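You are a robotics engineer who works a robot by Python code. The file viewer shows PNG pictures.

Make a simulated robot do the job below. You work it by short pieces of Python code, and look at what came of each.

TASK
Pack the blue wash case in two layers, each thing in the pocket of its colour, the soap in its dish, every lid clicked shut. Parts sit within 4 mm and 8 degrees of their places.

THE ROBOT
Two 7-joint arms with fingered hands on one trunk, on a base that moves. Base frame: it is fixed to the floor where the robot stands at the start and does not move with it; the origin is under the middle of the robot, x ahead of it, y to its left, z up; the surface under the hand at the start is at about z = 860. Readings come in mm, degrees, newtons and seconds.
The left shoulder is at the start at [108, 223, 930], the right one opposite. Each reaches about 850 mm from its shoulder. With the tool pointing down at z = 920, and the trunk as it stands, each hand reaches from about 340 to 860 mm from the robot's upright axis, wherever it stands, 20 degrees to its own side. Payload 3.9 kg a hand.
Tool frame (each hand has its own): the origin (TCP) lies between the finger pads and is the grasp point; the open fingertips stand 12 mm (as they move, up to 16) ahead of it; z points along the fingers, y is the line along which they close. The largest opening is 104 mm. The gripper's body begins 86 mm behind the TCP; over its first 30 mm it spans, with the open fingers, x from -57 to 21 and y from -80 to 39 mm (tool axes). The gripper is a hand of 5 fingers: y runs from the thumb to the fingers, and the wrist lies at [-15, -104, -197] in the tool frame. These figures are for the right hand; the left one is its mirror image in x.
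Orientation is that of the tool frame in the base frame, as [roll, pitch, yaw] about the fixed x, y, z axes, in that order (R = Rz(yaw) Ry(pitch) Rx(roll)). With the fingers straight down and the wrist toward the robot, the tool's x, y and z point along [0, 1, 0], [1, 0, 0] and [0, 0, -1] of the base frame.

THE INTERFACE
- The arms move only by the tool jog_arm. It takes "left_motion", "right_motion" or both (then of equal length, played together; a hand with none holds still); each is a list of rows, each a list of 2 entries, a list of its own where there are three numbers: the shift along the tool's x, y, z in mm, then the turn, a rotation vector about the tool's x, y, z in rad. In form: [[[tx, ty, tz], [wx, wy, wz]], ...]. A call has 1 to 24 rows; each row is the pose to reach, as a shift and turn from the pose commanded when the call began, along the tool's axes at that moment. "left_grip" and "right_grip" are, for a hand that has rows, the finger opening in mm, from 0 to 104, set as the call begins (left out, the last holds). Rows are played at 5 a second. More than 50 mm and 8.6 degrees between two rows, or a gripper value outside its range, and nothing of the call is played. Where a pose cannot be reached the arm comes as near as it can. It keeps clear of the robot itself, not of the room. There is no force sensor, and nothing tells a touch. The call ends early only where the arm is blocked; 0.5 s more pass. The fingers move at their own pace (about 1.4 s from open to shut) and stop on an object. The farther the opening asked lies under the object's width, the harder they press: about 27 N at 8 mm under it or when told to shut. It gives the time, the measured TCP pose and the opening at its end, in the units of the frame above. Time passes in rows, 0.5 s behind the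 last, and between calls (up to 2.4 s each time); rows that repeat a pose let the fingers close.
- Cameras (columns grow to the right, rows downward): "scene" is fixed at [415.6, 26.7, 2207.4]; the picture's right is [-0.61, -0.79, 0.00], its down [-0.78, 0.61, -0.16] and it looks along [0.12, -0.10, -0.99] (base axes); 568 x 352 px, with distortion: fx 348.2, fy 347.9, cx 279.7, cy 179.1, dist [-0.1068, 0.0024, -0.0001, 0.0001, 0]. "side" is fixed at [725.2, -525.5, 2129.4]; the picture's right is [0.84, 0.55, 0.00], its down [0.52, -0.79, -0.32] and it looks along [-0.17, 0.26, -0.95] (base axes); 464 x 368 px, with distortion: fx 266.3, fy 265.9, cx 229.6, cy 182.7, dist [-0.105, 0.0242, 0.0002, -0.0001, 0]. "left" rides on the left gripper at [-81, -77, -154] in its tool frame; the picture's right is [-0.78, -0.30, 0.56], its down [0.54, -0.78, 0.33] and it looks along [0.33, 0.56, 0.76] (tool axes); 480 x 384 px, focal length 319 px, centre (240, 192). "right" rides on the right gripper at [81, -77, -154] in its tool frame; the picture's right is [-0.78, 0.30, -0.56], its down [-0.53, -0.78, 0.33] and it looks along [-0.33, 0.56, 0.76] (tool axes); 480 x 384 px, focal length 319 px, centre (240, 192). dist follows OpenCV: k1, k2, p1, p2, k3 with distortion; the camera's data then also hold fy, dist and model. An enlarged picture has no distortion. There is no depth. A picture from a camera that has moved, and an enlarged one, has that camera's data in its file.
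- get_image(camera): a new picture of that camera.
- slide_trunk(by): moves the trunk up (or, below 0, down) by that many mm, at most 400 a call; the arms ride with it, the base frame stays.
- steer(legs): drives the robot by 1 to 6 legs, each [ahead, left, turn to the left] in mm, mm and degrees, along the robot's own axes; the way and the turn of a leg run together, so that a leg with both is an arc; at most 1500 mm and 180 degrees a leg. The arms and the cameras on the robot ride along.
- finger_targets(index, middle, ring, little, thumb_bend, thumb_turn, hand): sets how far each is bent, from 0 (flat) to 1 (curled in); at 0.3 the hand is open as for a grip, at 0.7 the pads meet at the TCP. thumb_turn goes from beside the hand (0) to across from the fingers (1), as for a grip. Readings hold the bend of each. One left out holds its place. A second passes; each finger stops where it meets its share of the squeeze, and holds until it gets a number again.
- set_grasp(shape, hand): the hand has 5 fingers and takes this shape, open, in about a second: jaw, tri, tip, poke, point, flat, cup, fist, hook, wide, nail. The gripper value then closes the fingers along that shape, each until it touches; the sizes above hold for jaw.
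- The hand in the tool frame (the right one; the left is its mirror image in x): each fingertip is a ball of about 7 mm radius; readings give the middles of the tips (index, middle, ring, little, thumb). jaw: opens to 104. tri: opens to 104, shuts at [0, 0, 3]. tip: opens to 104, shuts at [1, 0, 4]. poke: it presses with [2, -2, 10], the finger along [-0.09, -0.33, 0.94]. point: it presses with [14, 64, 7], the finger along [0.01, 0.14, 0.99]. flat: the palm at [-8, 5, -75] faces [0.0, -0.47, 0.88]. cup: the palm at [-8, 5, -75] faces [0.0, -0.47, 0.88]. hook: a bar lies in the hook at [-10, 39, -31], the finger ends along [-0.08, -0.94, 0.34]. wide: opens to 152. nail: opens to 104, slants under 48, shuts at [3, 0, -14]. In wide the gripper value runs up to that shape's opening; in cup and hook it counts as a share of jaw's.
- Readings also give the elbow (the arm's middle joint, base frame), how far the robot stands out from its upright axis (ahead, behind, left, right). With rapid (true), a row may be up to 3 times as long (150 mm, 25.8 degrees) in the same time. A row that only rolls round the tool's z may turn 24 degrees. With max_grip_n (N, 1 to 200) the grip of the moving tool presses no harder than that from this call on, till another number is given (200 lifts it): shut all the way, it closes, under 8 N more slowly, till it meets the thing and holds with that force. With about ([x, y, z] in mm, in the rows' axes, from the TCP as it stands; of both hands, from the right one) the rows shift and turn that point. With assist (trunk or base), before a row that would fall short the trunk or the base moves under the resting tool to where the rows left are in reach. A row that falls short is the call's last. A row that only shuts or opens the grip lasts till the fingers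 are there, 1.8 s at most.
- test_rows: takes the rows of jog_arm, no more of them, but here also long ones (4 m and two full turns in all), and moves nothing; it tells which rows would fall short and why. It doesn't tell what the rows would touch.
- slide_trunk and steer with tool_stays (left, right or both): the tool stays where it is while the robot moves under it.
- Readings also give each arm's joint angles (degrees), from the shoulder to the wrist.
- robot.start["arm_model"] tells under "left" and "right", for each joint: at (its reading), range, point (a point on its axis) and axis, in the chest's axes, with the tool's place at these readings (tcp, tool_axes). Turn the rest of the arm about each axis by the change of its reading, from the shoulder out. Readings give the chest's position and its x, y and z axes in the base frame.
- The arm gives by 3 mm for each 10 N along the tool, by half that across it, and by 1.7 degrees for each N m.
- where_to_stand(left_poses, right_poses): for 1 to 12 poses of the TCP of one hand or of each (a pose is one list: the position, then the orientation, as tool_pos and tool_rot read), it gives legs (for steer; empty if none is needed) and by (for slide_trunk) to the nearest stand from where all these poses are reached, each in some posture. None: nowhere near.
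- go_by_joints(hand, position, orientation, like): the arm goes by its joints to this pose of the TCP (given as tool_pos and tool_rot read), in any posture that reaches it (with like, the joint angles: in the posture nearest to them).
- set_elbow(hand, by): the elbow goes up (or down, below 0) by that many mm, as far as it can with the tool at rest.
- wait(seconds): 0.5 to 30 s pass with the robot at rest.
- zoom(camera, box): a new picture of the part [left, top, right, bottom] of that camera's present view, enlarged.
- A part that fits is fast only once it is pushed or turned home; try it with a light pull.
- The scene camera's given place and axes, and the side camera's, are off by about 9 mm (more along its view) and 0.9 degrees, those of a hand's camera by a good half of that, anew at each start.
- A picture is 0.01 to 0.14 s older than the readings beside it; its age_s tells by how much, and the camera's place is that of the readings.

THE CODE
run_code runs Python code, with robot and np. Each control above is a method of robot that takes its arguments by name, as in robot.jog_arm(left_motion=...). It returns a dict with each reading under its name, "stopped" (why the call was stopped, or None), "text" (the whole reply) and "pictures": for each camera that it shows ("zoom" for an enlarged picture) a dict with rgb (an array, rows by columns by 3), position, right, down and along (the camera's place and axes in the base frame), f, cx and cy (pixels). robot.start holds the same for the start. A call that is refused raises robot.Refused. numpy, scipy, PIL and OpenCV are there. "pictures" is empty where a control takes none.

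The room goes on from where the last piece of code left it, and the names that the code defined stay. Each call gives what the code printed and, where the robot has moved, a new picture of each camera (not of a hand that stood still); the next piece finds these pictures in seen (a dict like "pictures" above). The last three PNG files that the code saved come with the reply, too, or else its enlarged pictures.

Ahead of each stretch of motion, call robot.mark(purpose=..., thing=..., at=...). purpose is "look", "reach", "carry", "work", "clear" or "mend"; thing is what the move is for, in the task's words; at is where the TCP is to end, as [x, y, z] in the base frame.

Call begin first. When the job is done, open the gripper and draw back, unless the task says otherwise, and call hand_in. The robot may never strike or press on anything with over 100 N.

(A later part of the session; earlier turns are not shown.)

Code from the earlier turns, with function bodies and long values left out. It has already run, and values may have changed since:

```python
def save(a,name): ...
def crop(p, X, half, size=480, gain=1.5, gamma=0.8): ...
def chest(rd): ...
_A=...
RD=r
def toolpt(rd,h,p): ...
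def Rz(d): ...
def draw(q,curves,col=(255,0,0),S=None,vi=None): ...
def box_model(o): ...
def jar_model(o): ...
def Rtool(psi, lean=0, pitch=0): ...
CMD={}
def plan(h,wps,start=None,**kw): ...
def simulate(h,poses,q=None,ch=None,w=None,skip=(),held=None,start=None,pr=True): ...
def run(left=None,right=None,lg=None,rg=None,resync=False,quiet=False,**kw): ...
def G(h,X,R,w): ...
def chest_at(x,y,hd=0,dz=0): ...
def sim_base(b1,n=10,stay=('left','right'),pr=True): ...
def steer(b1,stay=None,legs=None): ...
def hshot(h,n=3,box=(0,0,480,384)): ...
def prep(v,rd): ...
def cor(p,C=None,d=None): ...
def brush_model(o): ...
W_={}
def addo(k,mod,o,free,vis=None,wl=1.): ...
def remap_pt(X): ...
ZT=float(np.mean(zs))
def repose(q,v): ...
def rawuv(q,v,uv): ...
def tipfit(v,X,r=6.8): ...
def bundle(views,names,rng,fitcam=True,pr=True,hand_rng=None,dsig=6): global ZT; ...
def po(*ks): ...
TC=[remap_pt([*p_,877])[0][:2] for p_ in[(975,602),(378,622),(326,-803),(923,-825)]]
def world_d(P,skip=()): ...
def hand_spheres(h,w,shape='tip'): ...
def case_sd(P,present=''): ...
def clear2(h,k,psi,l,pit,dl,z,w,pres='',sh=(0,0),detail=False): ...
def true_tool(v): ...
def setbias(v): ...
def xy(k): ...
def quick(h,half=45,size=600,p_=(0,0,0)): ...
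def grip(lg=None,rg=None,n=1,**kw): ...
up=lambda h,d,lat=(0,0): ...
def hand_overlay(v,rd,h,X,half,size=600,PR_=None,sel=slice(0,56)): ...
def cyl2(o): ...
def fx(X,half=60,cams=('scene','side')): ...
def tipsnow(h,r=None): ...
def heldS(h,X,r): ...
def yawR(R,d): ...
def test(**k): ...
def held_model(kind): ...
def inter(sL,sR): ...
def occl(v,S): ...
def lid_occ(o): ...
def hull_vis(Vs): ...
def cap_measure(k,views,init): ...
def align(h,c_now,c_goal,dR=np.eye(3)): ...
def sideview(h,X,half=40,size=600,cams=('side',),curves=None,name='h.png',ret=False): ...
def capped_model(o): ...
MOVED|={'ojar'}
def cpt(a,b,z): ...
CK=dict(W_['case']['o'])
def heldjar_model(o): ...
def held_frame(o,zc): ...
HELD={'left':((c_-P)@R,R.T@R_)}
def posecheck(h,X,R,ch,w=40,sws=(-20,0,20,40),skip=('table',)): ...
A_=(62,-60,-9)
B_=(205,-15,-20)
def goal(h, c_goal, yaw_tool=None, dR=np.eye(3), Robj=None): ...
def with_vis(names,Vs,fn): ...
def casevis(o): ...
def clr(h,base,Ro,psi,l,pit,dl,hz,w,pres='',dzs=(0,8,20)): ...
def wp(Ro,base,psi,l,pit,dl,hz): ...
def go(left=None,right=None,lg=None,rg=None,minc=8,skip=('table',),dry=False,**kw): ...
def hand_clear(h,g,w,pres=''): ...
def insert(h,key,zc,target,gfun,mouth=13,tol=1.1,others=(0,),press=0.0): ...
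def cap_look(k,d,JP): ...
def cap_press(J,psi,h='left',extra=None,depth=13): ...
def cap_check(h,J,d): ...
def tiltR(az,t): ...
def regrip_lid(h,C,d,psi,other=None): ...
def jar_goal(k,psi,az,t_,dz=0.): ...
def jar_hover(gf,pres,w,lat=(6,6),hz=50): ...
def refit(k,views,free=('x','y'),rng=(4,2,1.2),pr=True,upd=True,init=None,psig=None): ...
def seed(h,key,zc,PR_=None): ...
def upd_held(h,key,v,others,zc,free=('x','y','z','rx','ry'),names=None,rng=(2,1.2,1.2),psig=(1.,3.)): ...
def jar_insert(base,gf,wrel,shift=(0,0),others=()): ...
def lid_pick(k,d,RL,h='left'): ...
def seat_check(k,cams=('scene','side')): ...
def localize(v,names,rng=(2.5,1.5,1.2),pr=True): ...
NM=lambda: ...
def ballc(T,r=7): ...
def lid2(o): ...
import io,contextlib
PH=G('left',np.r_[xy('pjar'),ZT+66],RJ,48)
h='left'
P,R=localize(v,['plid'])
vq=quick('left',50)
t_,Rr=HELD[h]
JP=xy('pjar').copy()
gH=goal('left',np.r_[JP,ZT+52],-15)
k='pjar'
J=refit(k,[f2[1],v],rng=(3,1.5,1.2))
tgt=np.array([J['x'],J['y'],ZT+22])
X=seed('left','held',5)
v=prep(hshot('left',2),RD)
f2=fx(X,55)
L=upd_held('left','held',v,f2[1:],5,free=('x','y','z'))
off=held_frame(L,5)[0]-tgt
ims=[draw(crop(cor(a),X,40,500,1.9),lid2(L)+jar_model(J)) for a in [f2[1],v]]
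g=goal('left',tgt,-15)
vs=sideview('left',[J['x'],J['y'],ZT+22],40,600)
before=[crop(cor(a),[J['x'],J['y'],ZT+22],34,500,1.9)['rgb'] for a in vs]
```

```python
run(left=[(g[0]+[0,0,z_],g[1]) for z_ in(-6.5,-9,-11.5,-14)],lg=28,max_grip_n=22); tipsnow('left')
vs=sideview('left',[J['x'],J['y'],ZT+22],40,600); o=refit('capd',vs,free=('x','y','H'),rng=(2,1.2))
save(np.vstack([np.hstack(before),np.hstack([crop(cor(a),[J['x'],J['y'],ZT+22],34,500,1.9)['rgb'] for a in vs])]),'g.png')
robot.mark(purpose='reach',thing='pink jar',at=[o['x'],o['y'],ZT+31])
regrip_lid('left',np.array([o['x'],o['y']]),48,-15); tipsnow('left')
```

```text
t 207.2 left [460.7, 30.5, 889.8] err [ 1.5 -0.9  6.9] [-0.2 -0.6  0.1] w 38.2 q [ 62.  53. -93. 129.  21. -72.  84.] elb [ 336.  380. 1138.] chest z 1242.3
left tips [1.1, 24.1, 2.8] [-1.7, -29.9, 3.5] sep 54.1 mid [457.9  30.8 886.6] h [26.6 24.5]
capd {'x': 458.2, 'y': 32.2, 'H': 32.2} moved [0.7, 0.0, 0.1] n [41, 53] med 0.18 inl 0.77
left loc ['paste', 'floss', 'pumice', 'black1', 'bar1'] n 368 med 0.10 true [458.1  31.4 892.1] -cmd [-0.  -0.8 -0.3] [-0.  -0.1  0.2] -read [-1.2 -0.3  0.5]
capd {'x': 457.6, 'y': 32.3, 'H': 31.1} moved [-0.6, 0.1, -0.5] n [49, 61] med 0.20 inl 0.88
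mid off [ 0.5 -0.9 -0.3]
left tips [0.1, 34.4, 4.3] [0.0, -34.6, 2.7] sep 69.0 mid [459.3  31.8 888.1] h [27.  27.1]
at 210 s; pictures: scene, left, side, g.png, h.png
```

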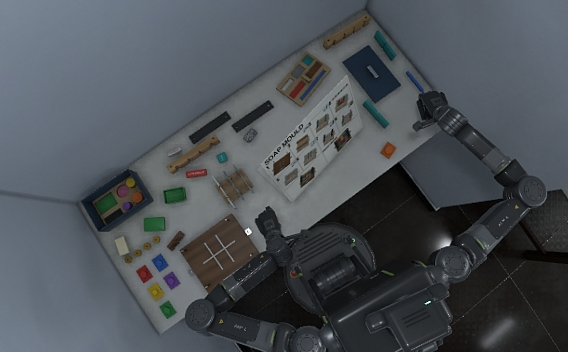

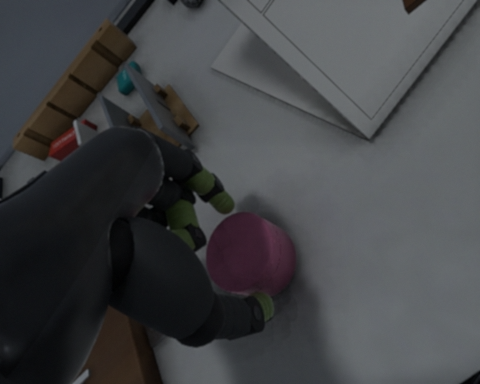

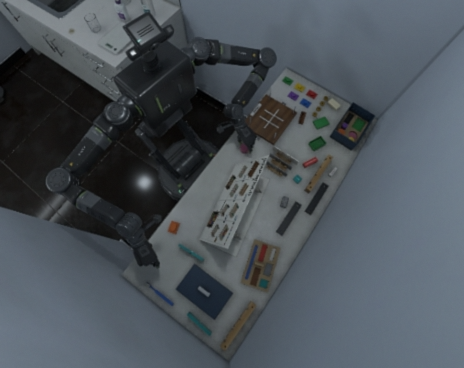

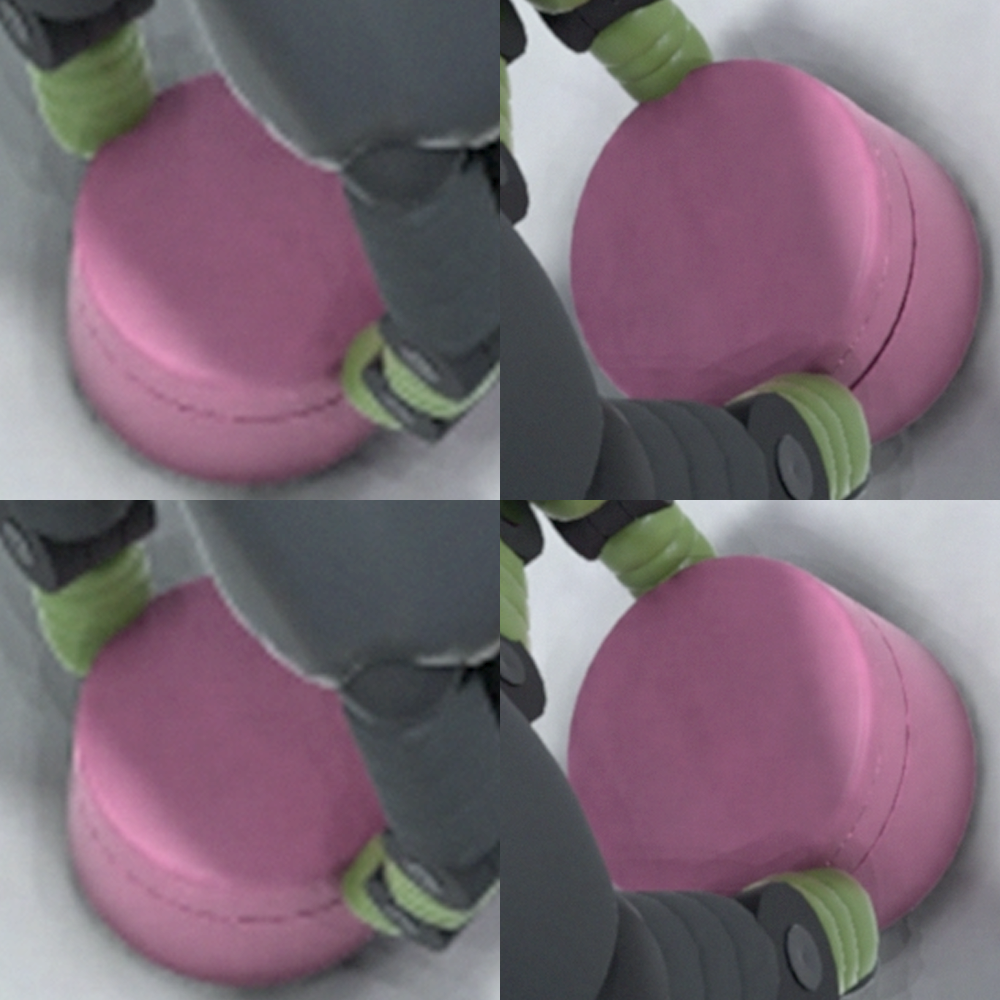

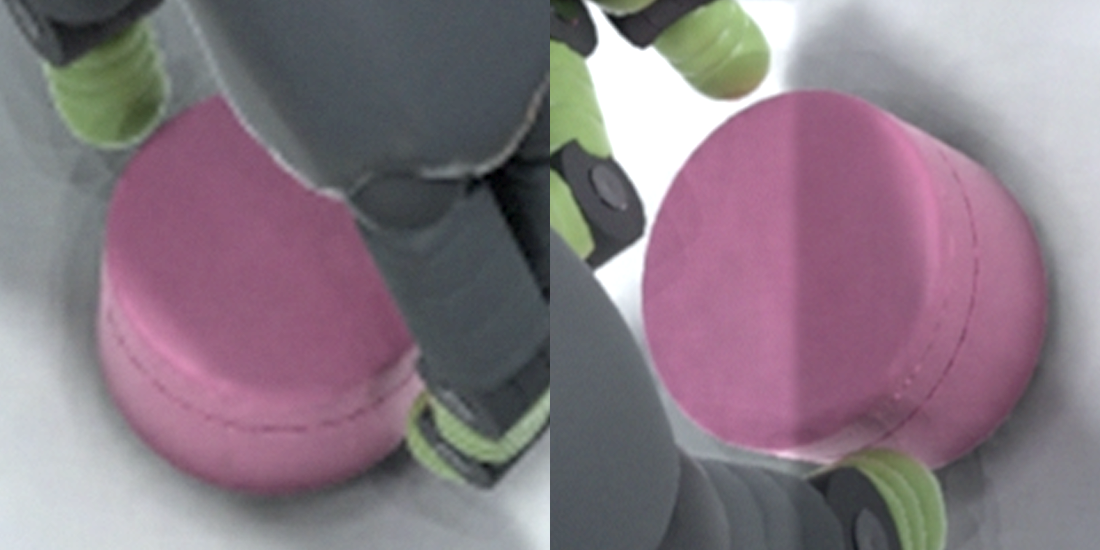

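```python
grip(lg=30,max_grip_n=15); tipsnow('left')
robot.mark(purpose='carry',thing='pink jar',at=[590,310,1030])
run(left=plan('left',[up('left',35)],v0=4,v1=10,acc=4,vmax=14)); tipsnow('left')
X=seed('left','hj',28); v=prep(hshot('left',2),RD); f2=fx(X+[0,0,15],55)
o=upd_held('left','hj',v,f2[1:],28)
save(np.hstack([draw(crop(cor(a),X+[0,0,15],45,550,2),heldjar_model(o)) for a in f2[1:]+[v]]),'h.png')
cA=chest(RD); cB=chest_at(*B_)
for Xd in([505,55],[515,70],[500,30],[520,20]):
  for yw in(-15,0,15):
    print(Xd,yw,'R',posecheck('right',np.r_[Xd,ZT+11],Rtool(yw,10,-1.2),cA,90,sws=(-20,0,20)),'  L',posecheck('left',np.r_[Xd,ZT+14],Rtool(yw-90,0,-1.2),cB,42,sws=(-20,0,20)))
```

```text
t 210.6 left [459.4, 32.0, 891.3] err [ 1.3  0.6 -0.8] [-0. -0. -0.] w 40.8 q [ 62.  52. -93. 130.  22. -75.  83.] elb [ 343.  370. 1137.] chest z 1241.1
left tips [-0.3, 27.3, 3.7] [0.7, -28.3, 2.9] sep 55.6 mid [459.   32.3 888. ] h [27.2 26.7]
t 212.1 left [458.3, 31.0, 926.8] err [ 0.2 -0.4 -0.3] [-0. -0. -0.] w 40.8 q [ 65.  53. -90. 134.  27. -78.  82.] elb [ 346.  377. 1150.] chest z 1241.1
left tips [-0.3, 27.3, 3.7] [0.7, -28.3, 2.9] sep 55.6 mid [457.9  31.3 923.5] h [62.7 62.2]
left loc ['floss', 'pumice', 'balm', 'black1', 'black2', 'bar1'] n 454 med 0.11 true [457.8  31.6 927.4] -cmd [-0.3  0.2  0.3] [ 0. -0. -0.] -read [-0.5  0.6  0.6]
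hj {'x': 458.5, 'y': 31.8, 'z': 896.5, 'rx': -1.0, 'ry': -0.5} moved [1.2, -0.7, 0.1, -1.0, -0.5] n [46, 58] med 0.19 inl 0.90
held in tool [-0.1  0.3 31. ] was [ 0.8 -1.4 31. ]
[505, 55] -15 R plate2  24 |   1/77    0/77   -3/77    L plate2  38 |  14/57   14/66   14/66 
[505, 55] 0 R plate1  24 |   7/92    5/92    1/92    L plate2  33 |   9/53    9/71    9/71 
[505, 55] 15 R plate1  23 |   7/111  11/111   6/111   L plate1  35 |   5/51    5/81    5/81 
[515, 70] -15 R plate1  15 |  -1/71   -3/71   -6/71    L mould   23 |  16/58   16/66   16/66 
[515, 70] 0 R plate1  12 |   4/83    2/83   -1/84    L mould   23 |  11/51   11/69   11/69 
[515, 70] 15 R plate1  16 |   8/101   8/101   3/101   L plate1  24 |   6/54    6/77    6/77 
[500, 30] -15 R plate2  27 |   6/91    5/90    0/90    L plate2  42 |  14/54   14/69   14/69 
[500, 30] 0 R plate2  25 |   7/108  10/108   5/108   L plate2  37 |   9/52    9/73    9/73 
[500, 30] 15 R plate2  30 |   7/116  15/118  11/124   L plate2  34 |   5/51    5/85    5/85 
[520, 20] -15 R plate2  10 |   7/97    6/97    2/97    L plate2  26 |  18/58   18/71   18/71 
[520, 20] 0 R plate2   5 |   7/105  11/107   7/113   L plate2  24 |  13/55   13/71   13/71 
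[520, 20] 15 R plate2   8 |   7/103  16/103  12/103   L plate2  20 |   8/55    8/78    8/78
at 212 s; pictures: scene, left, side, h.png
```

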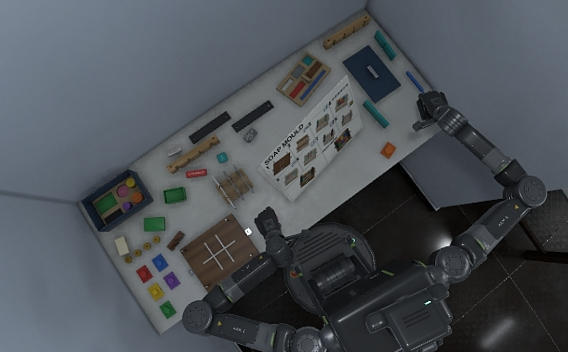

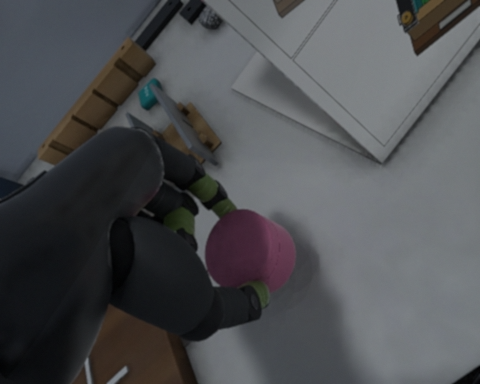

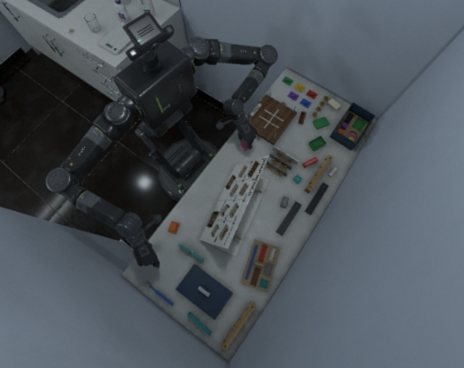

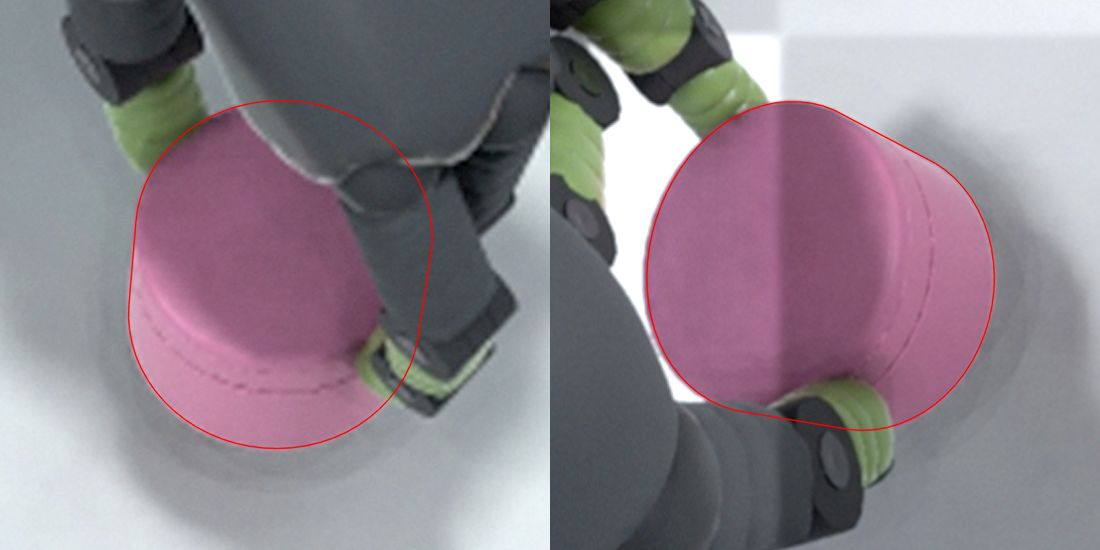

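```python
DS=np.array([503,25.]); gD=goal('right',np.r_[DS,ZT+0.3],Robj=Rz(2))
pL=plan('left',[up('left',75,(10,10))+(30,),(np.array([520,180,1030.]),Rtool(15,0,-1.2),60),(np.array([590,310,1030.]),Rtool(42,0,-1.2))],v0=10)
pR=plan('right',[(np.array([405,-400,1000.]),Rtool(-5,10,-1.2),80),(np.array([385,-120,985.]),Rtool(12,10,-1.2),60),(gD[0]+[-35,-5,80],gD[1],30),(gD[0]+[0,0,28],gD[1])],v1=8)
robot.mark(purpose='carry',thing='deodorant',at=gD[0].tolist())
go(left=pL,right=pR,dry=True)
test(right=pR)
```

```text
left rows 12 ikerr 0.1 jm 7 q [ 78.  74. -78. 110.  49. -89.  87.] elb [ 271.  448. 1221.] | hand-pin1 65@5, hand-board 73@0, hand-pin3 82@11, hand-plate2 92@0, hand-pin2 93@4
right rows 20 ikerr 0.2 jm 4 q [  69.   -9.  -95.   83. -150.   90.  -99.] elb [ 347. -259. 1124.] | hand-plate2 27@19, hand-board 35@14, hand-plate1 45@19, hand-rackbase 52@19, hand-pin2 77@19
NOT RUN []
test: ['right hand would fall short: row 17, 18, 19, 20, 21 (row 17: the arm would meet the other arm; short by 36.0 mm and 2.0 degrees; the last pose is in reach with the trunk moved by -100.0 mm; with assist the robot looks for a place from which the rows are in reach)']
at 212 s; pictures: scene, side
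```

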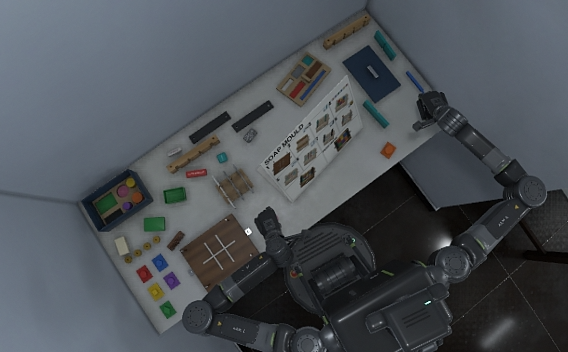

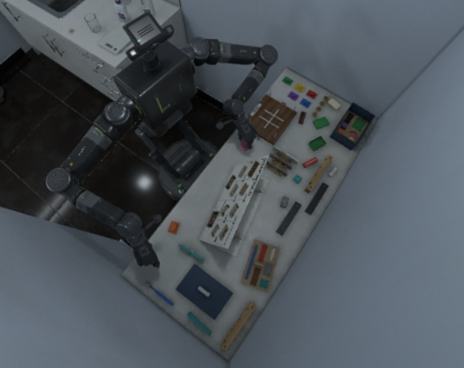

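```python
go(left=pL,right=pR); tipsnow('right'); tipsnow('left')
addo('hb',held_model('box'),dict(x=0,y=0,z=0,rx=0,ry=0,yaw=0,zc=10,a=77,b=27.8,h=21,r=4),'x y z')
X=seed('right','hb',10); v=prep(hshot('right',3),RD); f2=fx(X+[0,0,10],70)
o=upd_held('right','hb',v,f2,10,free=('x','y','z','rx','ry','yaw'),rng=(3,2,1.2),psig=(2,5))
save(np.hstack([draw(crop(cor(a),X+[0,0,10],60,550,2),W_['hb']['mod'](o)) for a in f2+[v]]),'h.png')
```

```text
left rows 12 ikerr 0.1 jm 7 q [ 78.  74. -78. 110.  49. -89.  87.] elb [ 271.  448. 1221.] | hand-pin1 65@5, hand-board 73@0, hand-pin3 82@11, hand-plate2 92@0, hand-pin2 93@4
right rows 20 ikerr 0.2 jm 4 q [  69.   -9.  -95.   83. -150.   90.  -99.] elb [ 347. -259. 1124.] | hand-plate2 27@19, hand-board 35@14, hand-plate1 45@19, hand-rackbase 52@19, hand-pin2 77@19
t 217.3 left [591.6, 309.7, 1027.5] err [ 1.6 -0.3 -2.5] [-0.1  0.1 -0. ] w 40.7 q [ 78.  73. -78. 110.  48. -89.  87.] elb [ 272.  449. 1221.] chest z 1240.6
t 217.3 right [505.1, 25.1, 903.5] err [ 1.2 -0.2 -0.8] [0.3 0.1 0.2] w 78.1 q [  72.   -8.  -98.   84. -146.   88.  -97.] elb [ 352. -262. 1138.] chest z 1240.6
right tips [0.2, 42.7, 5.2] [1.5, -42.6, 3.4] sep 85.3 mid [505.2  25.3 899.1] h [38.1 38. ]
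left tips [-0.3, 27.3, 3.7] [0.7, -28.3, 2.9] sep 55.6 mid [ 591.1  309.6 1024.2] h [163.3 163. ]
right loc ['floss', 'pumice', 'black1', 'black2', 'bar1'] n 296 med 0.19 true [505.2  25.6 903.6] -cmd [ 1.3  0.4 -0.7] [0.4 0.2 0.3] -read [0.1 0.5 0.1]
hb {'x': 506.1, 'y': 26.0, 'z': 888.6, 'rx': -1.5, 'ry': 0.0, 'yaw': 2.3} moved [1.8, 0.6, -0.1, -1.9, -0.2, -0.1] n [35, 86] med 0.12 inl 0.90
held in tool [ 2.4  0.6 14.8] was [ 2.2 -1.2 14.8]
at 217 s; pictures: scene, right, left, side, h.png
```

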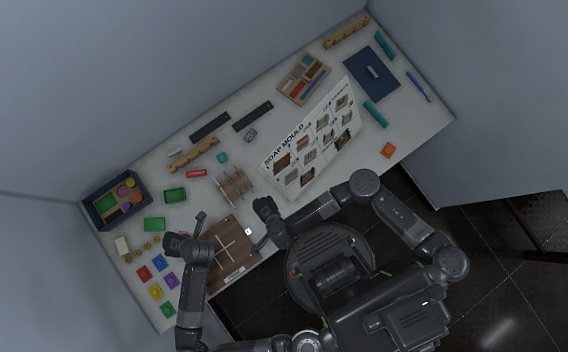

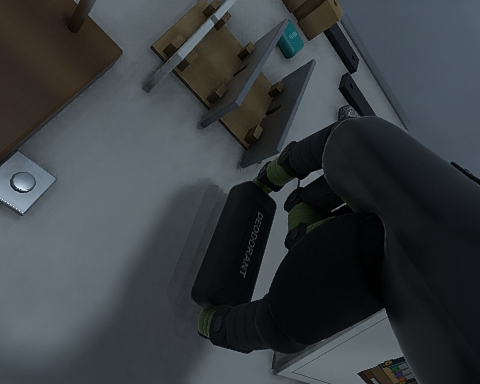

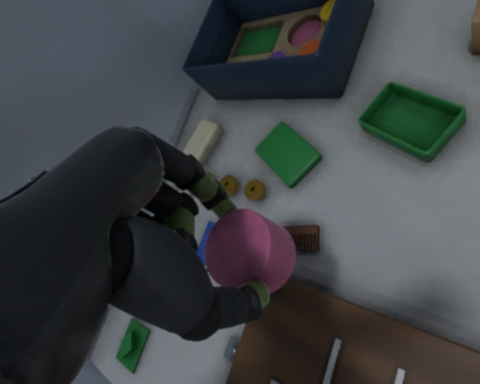

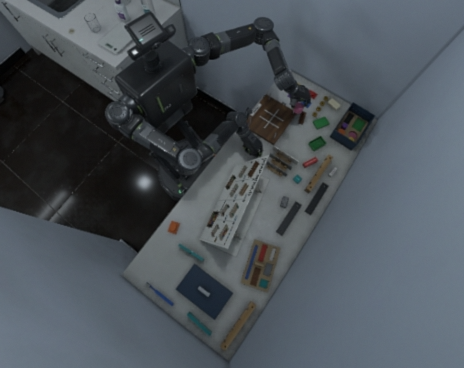

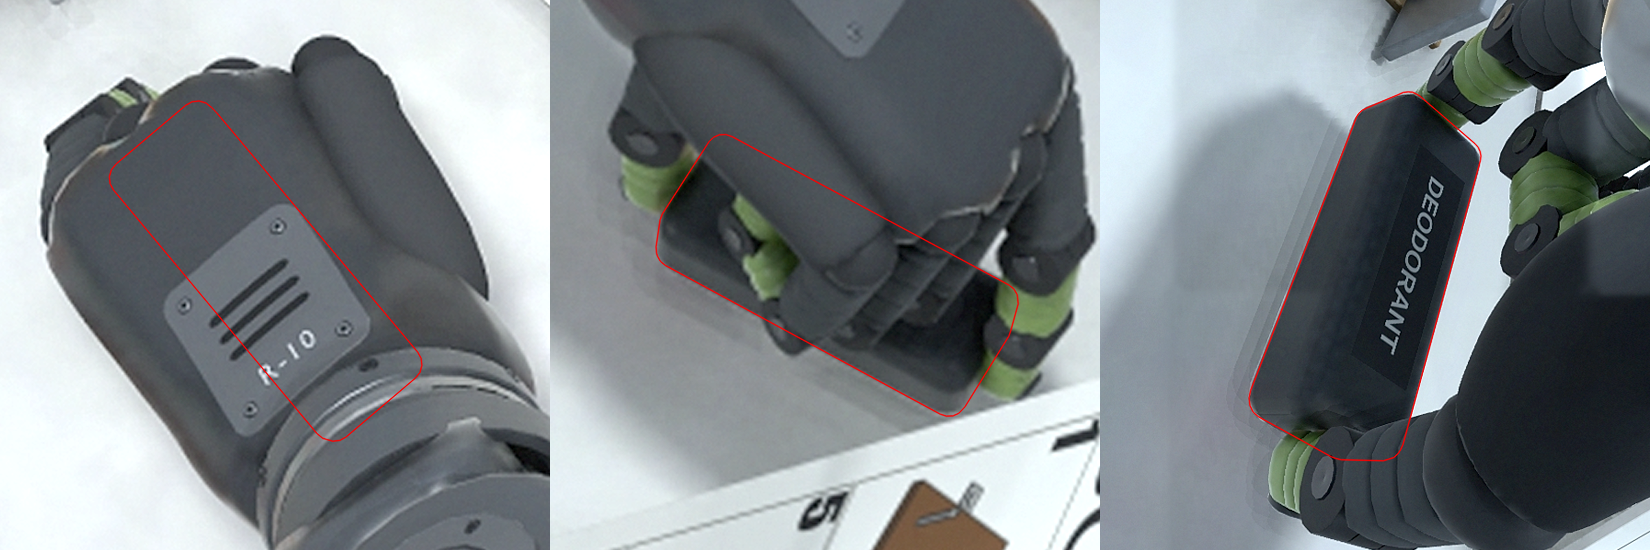

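```python
run(right=plan('right',[up('right',-27.3,(-1,0))],v0=10,v1=3,acc=4))
robot.mark(purpose='clear',thing='deodorant',at=(CMD['right'][0]+[0,0,70]).tolist())
run(right=[CMD['right']],rg=94); tipsnow('right')
v=prep(hshot('right',2),RD); P,R=localize(v,NM()); X=seed('right','hb',10,(P,R))
od=refit('deo',[v],init=dict(x=X[0],y=X[1],yaw=W_['hb']['o']['yaw']),free=('x','y','yaw'),rng=(4,2,1.2))
save(draw(crop(cor(v),np.r_[xy('deo'),ZT+10],65,600,2),box_model(od)),'h.png')
print(W_['brush']['o']); print(W_['tray']['o']); print(W_['clid']['o'])
print(_A['left'][5],_A['right'][5])
```

```text
t 218.5 right [504.4, 24.7, 876.0] err [ 0.2 -0.9 -0.3] [-0.2  0.  -0. ] w 78.1 q [  67.   -8.  -97.   82. -152.   87.  -99.] elb [ 340. -262. 1114.] chest z 1241.1
t 220.0 right [504.3, 24.8, 876.0] err [ 0.1 -0.8 -0.3] [-0.2  0.  -0. ] w 92.4 q [  67.   -8.  -97.   82. -152.   87.  -99.] elb [ 340. -262. 1114.] chest z 1241.1
right tips [0.0, 53.9, 4.3] [1.4, -55.3, 3.3] sep 109.2 mid [503.7  24.9 872.1] h [11.6 10.5]
right loc ['floss', 'pumice', 'black1', 'black2', 'bar1'] n 282 med 0.22 true [504.3  25.2 875.7] -cmd [ 0.1 -0.4 -0.6] [-0.2  0.1 -0. ] -read [ 0.   0.4 -0.3]
deo {'x': 504.4, 'y': 25.9, 'yaw': 2.0} moved [-0.7, 0.6, -0.2] n [90] med 0.10 inl 0.91
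{'x': 545.8522670007964, 'y': -788.3546116083753, 'yaw': -2.2692661186872574, 'a': 104.00318569483679, 'b': 12.131395657555704, 'h': 10.319230360379343, 'z': np.float64(861.0608581734688)}
{'x': 835.2232297244568, 'y': -426.6505324814445, 'yaw': 14.172283737767863, 'a': 127.7934879508844, 'b': 205.87413998663095, 'h': 9.674299411007338, 'ha': 38.48688256614642, 'hb': 15.85642343344694, 'hh': 13.10509420872569, 'z': np.float64(861.0608581734688), 'flossa': 36.71543943907761, 'flossb': -72.43131952523963, 'flossw': 39.16748311537709, 'flossl': 39.21922915513662, 'pumicea': 37.79160030256049, 'pumiceb': -6.273471435230703, 'pumicew': 35.03965949370209, 'pumicel': 59.19942599829626, 'balma': 38.04058921278089, 'balmb': 65.69647561505369, 'balmw': 18.457340258152946, 'balml': 63.28015806118215, 'pastea': -8.216233099953724, 'pasteb': 57.85351082999473, 'pastew': 26.998857607332678, 'pastel': 82.91995991343146, 'comba': -8.211319903486922, 'combb': -54.34962762963537, 'combw': 31.07377118251495, 'combl': 83.23092613106878, 'brusha': -45.10442516552801, 'brushb': 1.6930493951564258, 'brushw': 15.635125406819945, 'brushl': 163.00267754742498}
{'x': 680.7262586232946, 'y': -662.7163053517014, 'yaw': -2.5471719273657887, 'a': 222.04871104425655, 'b': 142.26782074839446, 'h': 10.23658162092732, 't': 3, 'ha': 59.50533408690283, 'hb': 15.581082497961402, 'hh': 19.497981118695602, 'z': np.float64(861.0608581734688)}
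[[ -66.  170.]
 [ -23.  147.]
 [-147.  147.]
 [   2.  144.]
 [-164.  164.]
 [-115.  115.]
 [-172.  172.]] [[ -66.  170.]
 [ -23.  147.]
 [-147.  147.]
 [   2.  144.]
 [-164.  164.]
 [-115.  115.]
 [-172.  172.]]
at 220 s; pictures: scene, right, side, h.png
```

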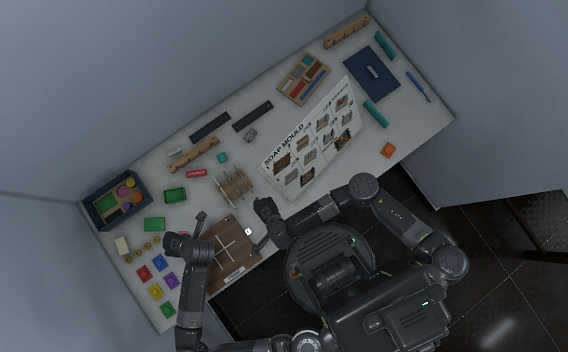

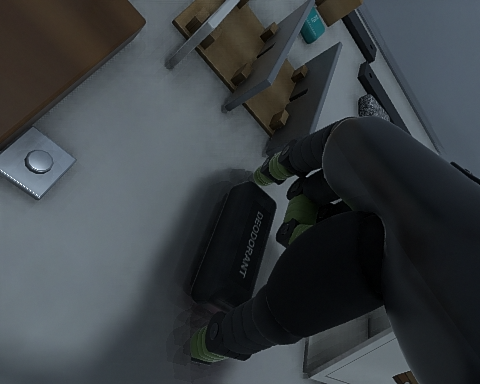

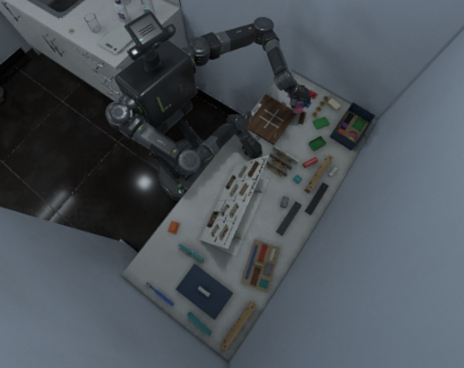

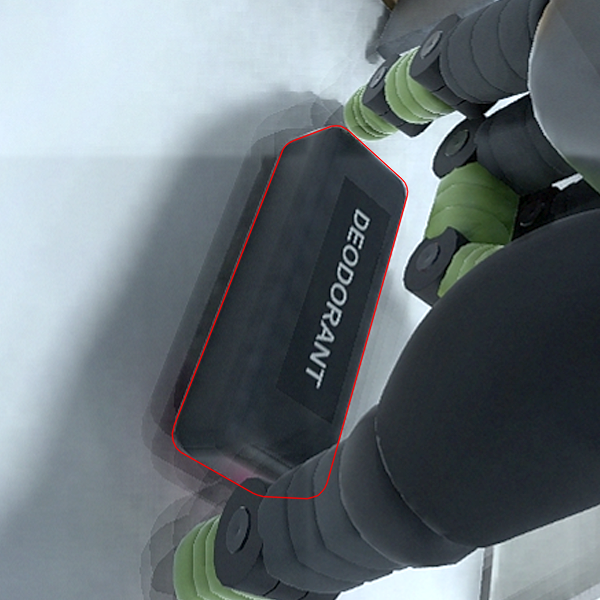

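```python
MOVED.discard('deo')
TH=np.array([835.2,-426.7,ZT+19])
print('LEFT tray psi -75.8')
for b in[(205,-15,-20),(250,-100,-30),(250,-200,-30),(230,-300,-20),(230,-300,-40),(200,-400,-30),(200,-400,-10)]:
    print(b,posecheck('left',TH,Rtool(-75.8,0,-1.2),chest_at(*b),30,sws=(-20,0,20,35,50)))
print('RIGHT tray psi 104')
for b in[(205,-15,-20),(230,-200,0),(230,-300,-20),(200,-400,0),(200,-400,20),(200,-500,20)]:
    print(b,posecheck('right',TH,Rtool(104.2,0,-1.2),chest_at(*b),30,sws=(-20,0,20,35,50)))
print('RIGHT tray psi -75.8')
for b in[(205,-15,-20),(250,50,0),(250,100,-20),(230,-200,0)]:
    print(b,posecheck('right',TH,Rtool(-75.8,0,-1.2),chest_at(*b),30,sws=(-20,0,20,35,50)))
CH=np.array([680.7,-662.7,ZT+21])
print('clid')
for b in[A_,B_,(150,-100,-20),(200,-200,-10)]:
    print(b,'R-92',posecheck('right',CH,Rtool(-92.5,0,-1.2),chest_at(*b),30,sws=(-20,0,20,35)),' R87',posecheck('right',CH,Rtool(87.5,0,-1.2),chest_at(*b),30,sws=(-20,0,20,35)))
for b in[(230,-300,-40),(200,-400,-30),(200,-450,-50)]:
    print(b,'L-92',posecheck('left',CH,Rtool(-92.5,0,-1.2),chest_at(*b),30,sws=(-20,0,20,35,50)))
print('brush')
for b in[A_,B_]:
  for pit in(-1.2,-8):
    print(b,pit,posecheck('right',np.r_[xy('brush')+[-15,0],ZT+7.6],Rtool(-92.3,0,pit),chest_at(*b),22,sws=(-20,0,20,35)))
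print(TC)
```

```text
LEFT tray psi -75.8
(205, -15, -20) struts  33 | -99/-99 -99/-99 -99/-99 -99/-99 -99/-99
(250, -100, -30) struts  33 |  20/-53  20/-40  20/-28  17/-20  -1/-13
(250, -200, -30) struts  33 |  46/-49  47/-16  34/18   19/41    0/62 
(230, -300, -20) struts  33 |  44/-70  46/-40  34/0    18/27  -10/50 
(230, -300, -40) struts  33 |  62/-50  62/-17  33/31   13/61   -8/74 
(200, -400, -30) struts  33 |  59/-70  61/-45  35/9    16/43  -15/58 
(200, -400, -10) struts  33 |  35/-52  35/-45  24/-23   6/-6  -14/7  
RIGHT tray psi 104
(205, -15, -20) wallB   11 | -99/-99 -99/-99 -99/-99 -99/-99 -99/-99
(230, -200, 0) wallB   11 | -99/-99 -99/-99 -99/-99 -99/-99 -99/-99
(230, -300, -20) wallB   11 | -99/-99 -99/-99 -99/-99 -99/-99 -99/-99
(200, -400, 0) wallB   11 | -99/-99 -99/-99 -99/-99 -99/-99 -99/-99
(200, -400, 20) wallB   11 | -95/13  -98/13  -102/13  -107/13  -112/13 
(200, -500, 20) wallB   11 | -99/-99 -99/-99 -99/-99 -99/-99 -99/-99
RIGHT tray psi -75.8
(205, -15, -20) wallB   28 | -99/-99 -99/-99 -99/-99 -99/-99 -99/-99
(250, 50, 0) wallB   28 |  10/-39  26/-47  37/-40  18/-24   2/-9 
(250, 100, -20) wallB   28 | -99/-99 -99/-99 -99/-99 -99/-99 -99/-99
(230, -200, 0) wallB   28 |  13/-29  22/-32  29/-28  19/-18   4/-7 
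clid
(62, -60, -9) R-92 board   30 | -99/-99 -99/-99 -99/-99 -99/-99  R87 wallR    9 | -99/-99 -99/-99 -99/-99 -99/-99
(205, -15, -20) R-92 board   30 | -99/-99 -99/-99 -99/-99 -99/-99  R87 wallR    9 | -99/-99 -99/-99 -99/-99 -99/-99
(150, -100, -20) R-92 board   30 | -99/-99 -99/-99 -99/-99 -99/-99  R87 wallR    9 | -99/-99 -99/-99 -99/-99 -99/-99
(200, -200, -10) R-92 board   30 |  12/31   20/32   30/32   16/32   R87 wallR    9 | -99/-99 -99/-99 -99/-99 -99/-99
(230, -300, -40) L-92 board   39 |  41/-56  42/-32  32/-26  18/-17   4/-11
(200, -400, -30) L-92 board   39 |  44/-62  45/-46  32/-36  18/-22  -5/-10
(200, -450, -50) L-92 board   39 |  42/-43  42/-23  28/-12   6/-7   -8/0  
brush
(62, -60, -9) -1.2 wallR    2 | -99/-99 -99/-99 -99/-99 -99/-99
(62, -60, -9) -8 wallR    6 | -99/-99 -99/-99 -99/-99 -99/-99
(205, -15, -20) -1.2 wallR    2 |  13/97   30/97   32/97   25/97 
(205, -15, -20) -8 wallR    6 |   4/116  20/117  34/117  24/117
[array([989.1, 619.2]), array([375. , 640.6]), array([ 319. , -825.2]), array([ 933.3, -848.6])]
at 220 s; pictures: none, as the robot has not moved
```

```python
setbias(v)
pR=plan('right',[up('right',35,(-3,0))+(15,),up('right',85,(-40,-10))+(30,),(np.array([385,-140,1000.]),Rtool(5,10,-1.2),80),(np.array([400,-430,1000.]),Rtool(-30,5,-1.2),80),(np.array([440,-660,1000.]),Rtool(-70,0,-1.2))],v0=6)
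go(right=pR)
out,ch=sim_base(B_,stay=())
```

```text
right rows 21 ikerr 0.2 jm 3 q [  73.   75.  -77.   96. -133.   81.  -95.] elb [  89. -598. 1216.] | hand-plate2 20@0, hand-board 29@5, hand-rackbase 38@0, hand-plate1 40@0, hand-pin2 54@0
t 224.7 right [436.8, -658.7, 1003.1] err [-3.2  1.3  3.1] [-0.1 -0.3 -0.2] w 92.4 q [  88.   76.  -95.   97. -130.   79.  -92.] elb [  86. -603. 1239.] chest z 1243.1
left q [ 77.  73. -78. 109.  48. -89.  87.] err 0.0 jm 26 (np.float64(85.19027936210506), 'hand-pin3') [ 793.  245. 1032.]
right q [  88.   76.  -95.   97. -130.   79.  -92.] err 0.0 jm 33 (np.float64(91.0631928107624), 'hand-wallR') [ 461. -679. 1008.]
at 225 s; pictures: scene, right, side
```

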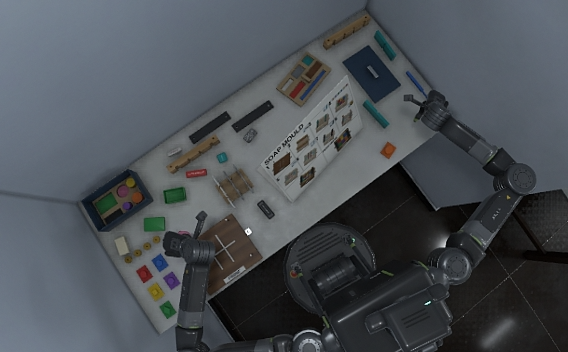

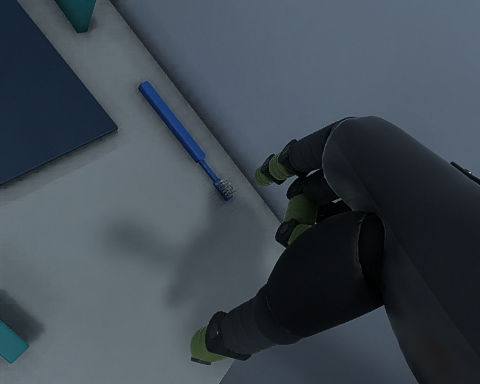

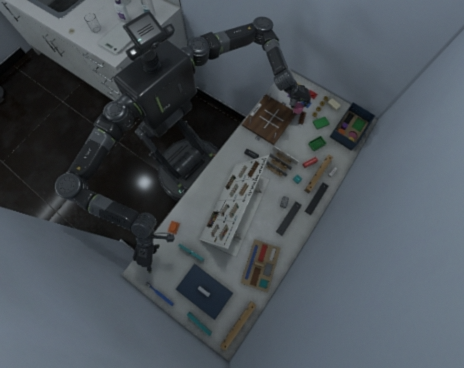

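```python
vb=prep(hshot('right',3),RD); localize(vb,NM())
fb=fx([520,-790,ZT+5],110)
ob=refit('brush',[vb]+fb,free=('x','y','yaw','a','b','h'),upd=False)
wl=[('line',np.array([np.r_[TC[2],ZT],np.r_[TC[3],ZT]]))]
save(np.hstack([draw(crop(cor(a),[520,-795,ZT+5],95,800,2),brush_model(ob)+wl) for a in [vb,fb[1]]]),'h.png')
robot.mark(purpose='carry',thing='pink jar',at=cpt(CK['pa'],CK['pb'],36).tolist())
steer(B_)
res=[]
for psi in(48,52,56,60,64):
  for az in(135,180,225):
    for t_ in(2,4,6):
        base,gf=jar_goal('p',psi,az,t_)
        with contextlib.redirect_stdout(io.StringIO()): c=hand_clear('left',gf(),55,'you')
        res.append((float(round(c,1)),psi,az,t_))
res.sort(reverse=True); print(res[:10]); print([r for r in res if r[3]==4][:4])
```

```text
right loc ['clid', 'brush'] n 229 med 0.09 true [ 438.2 -658.8 1003.5] -cmd [-1.8  1.2  3.5] [-0.  -0.4 -0.1] -read [ 1.4 -0.1  0.4]
brush {'x': 546.0, 'y': -788.3, 'yaw': -2.3, 'a': 103.8, 'b': 12.2, 'h': 10.4} moved [0.1, 0.1, -0.0, -0.2, 0.0, 0.1] n [109, 117, 116] med 0.10 inl 0.97
base [202.1, -17.2, -19.8] stopped None chest [180.8, -7.7, 1243.8] out [505.0, 328.0, 600.0, 598.0] L [791.9, 247.1, 1026.1] R [465.0, -677.3, 1002.9]
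[(6.8, 56, 180, 6), (6.1, 60, 135, 6), (4.8, 60, 180, 6), (4.8, 56, 225, 6), (4.7, 60, 135, 4), (4.7, 52, 180, 6), (4.6, 56, 135, 6), (4.4, 56, 180, 4), (3.9, 60, 180, 4), (3.8, 64, 135, 6)]
[(4.7, 60, 135, 4), (4.4, 56, 180, 4), (3.9, 60, 180, 4), (3.1, 56, 225, 4)]
at 227 s; pictures: scene, right, left, side, h.png
```

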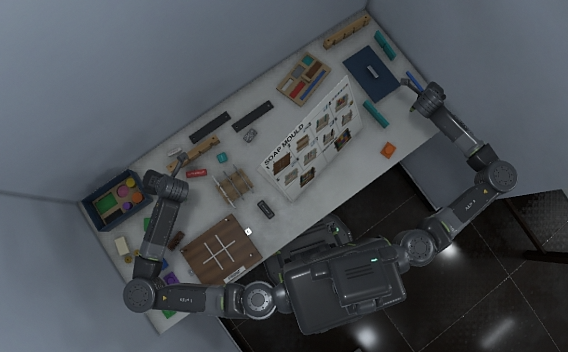

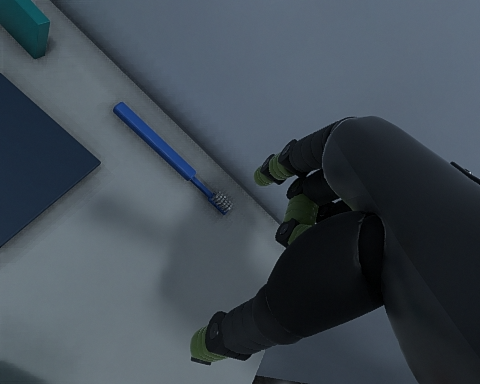

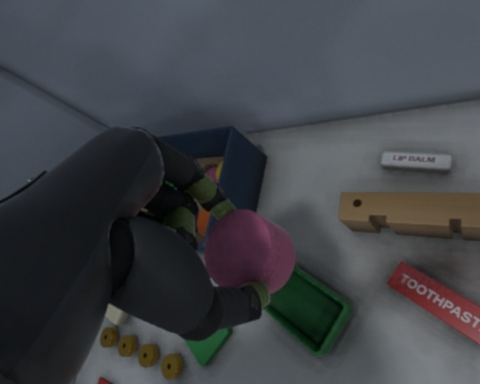

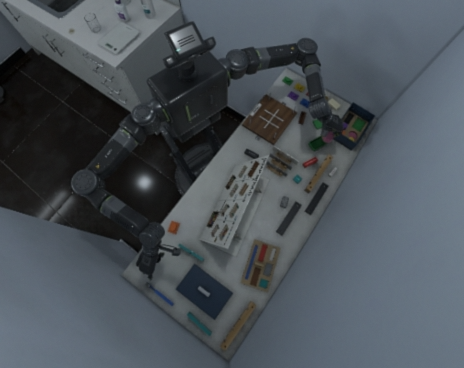

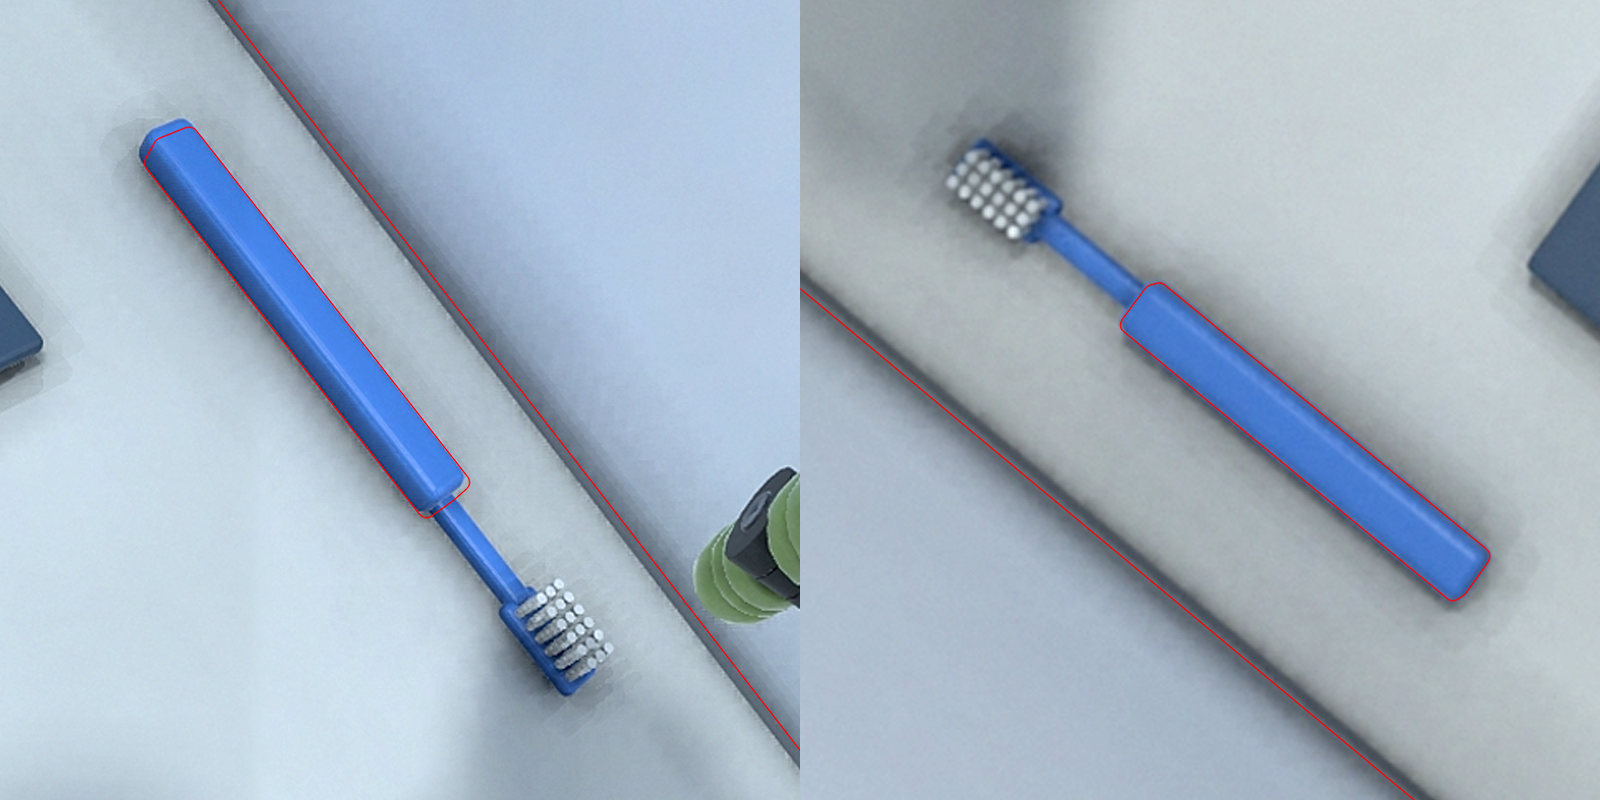

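```python
base,gf=jar_goal('p',56,180,6.); g=gf()
RB=Rtool(-92.3,0,-3.0); XB=np.r_[xy('brush')+Rz(-2.3)[:2,:2]@[-12,0],ZT+7.9]; PB=G('right',XB,RB,12)
pL=plan('left',[(g[0]+[-14,3,115],g[1],40),(g[0]+[-5,3,50],g[1])],v1=8)
pR=plan('right',[(PB+[-5,30,90],RB,40),(PB+[0,9,32],RB)],v1=8)
go(left=pL,right=pR,rg=20,minc=-50,dry=True); simulate('right',pR,w=20,skip=('table',))
print(RD['right_gripper_width'])
```

```text
left rows 9 ikerr 0.1 jm 27 q [ 70.  69. -80.  66.  46. -65.  85.] elb [ 518.  425. 1199.] | hand-caseF 22@8, hand-caseR 46@8, hand-wallB 48@8, hand-caseN 62@8, hand-caseL 97@8
right rows 7 ikerr 0.2 jm 34 q [  77.   50.  -96.   47. -127.   63.  -94.] elb [ 268. -530. 1189.] | hand-wallR -6@6, hand-teal1 106@0, arm-wallR 113@6, hand-teal2 132@6, hand-board 148@1
NOT RUN []
right rows 7 ikerr 0.2 jm 34 q [  77.   50.  -96.   47. -127.   63.  -94.] elb [ 268. -530. 1189.] | hand-wallR 14@6, arm-wallR 113@6, hand-teal2 128@6, hand-teal1 131@0, hand-board 148@1
92.4
at 227 s; pictures: none, as the robot has not moved
```

```python
run(left=pL,right=[CMD['right']]*2+pR,rg=20); tipsnow('left'); tipsnow('right')
X=seed('left','hj',28); v=prep(hshot('left',3),RD); f2=fx(X+[0,0,15],60); W_['hj']['vis']=casevis
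o=upd_held('left','hj',v,f2[1:],28,rng=(2.5,1.5,1.2)); hand_clear('left',gf(),55,'you')
vr=prep(hshot('right',3),RD); P,R=localize(vr,NM()); T=P+np.array(RD['right_fingertips'])[[0,4]]@R.T; print((T-np.r_[xy('brush'),ZT])@Rz(-2.3))
fb=fx(XB+[0,0,30],90)
save(np.vstack([np.hstack([draw(crop(cor(a),X+[0,0,10],55,520,2),heldjar_model(o)) for a in f2+[v]]),np.hstack([draw(crop(cor(a),XB+[0,0,30],80,520,2),brush_model(W_['brush']['o'])+wl+ballc(T)) for a in fb+[vr]])]),'h.png')
```

```text
t 229.4 left [900.8, 433.6, 951.3] err [-0.5  0.4  1.6] [-0. -0.  0.] w 40.0 q [ 70.  69. -79.  66.  46. -65.  84.] elb [ 515.  426. 1199.] chest z 1242.4
t 229.4 right [532.5, -777.7, 902.7] err [-1.4  1.  -1.6] [0.1 0.1 0.3] w 20.6 q [  76.   50.  -95.   47. -128.   63.  -95.] elb [ 265. -529. 1185.] chest z 1242.4
left tips [1.0, 26.1, 3.2] [0.4, -28.7, 2.8] sep 54.8 mid [899.8 433.  948.2] h [88.8 85.5]
right tips [0.0, 16.4, 3.9] [0.4, -17.8, 3.2] sep 34.2 mid [ 532.7 -777.2  899.1] h [38.6 37.5]
left loc ['soap', 'case'] n 478 med 0.10 true [900.3 435.2 951.6] -cmd [-1.   2.   1.9] [ 0.  -0.1  0.1] -read [-0.5  1.6  0.3]
hj {'x': 899.9, 'y': 435.4, 'z': 921.8, 'rx': -1.3, 'ry': -4.8} moved [-0.7, -0.5, 1.1, -1.0, 1.2] n [25, 51] med 0.10 inl 0.93
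held in tool [ 0.3 -1.2 29.7] was [-0.1  0.3 31. ]
clear [10.8  7.8  7.   7.6 10.6 29.4] 24.4
right loc ['brush'] n 95 med 0.10 true [ 533.2 -778.3  903.1] -cmd [-0.7  0.4 -1.1] [0.1 0.  0.3] -read [ 0.7 -0.6  0.4]
[[-13.   -7.   39. ]
 [-12.7  27.2  38. ]]
at 229 s; pictures: scene, right, left, side, h.png
```

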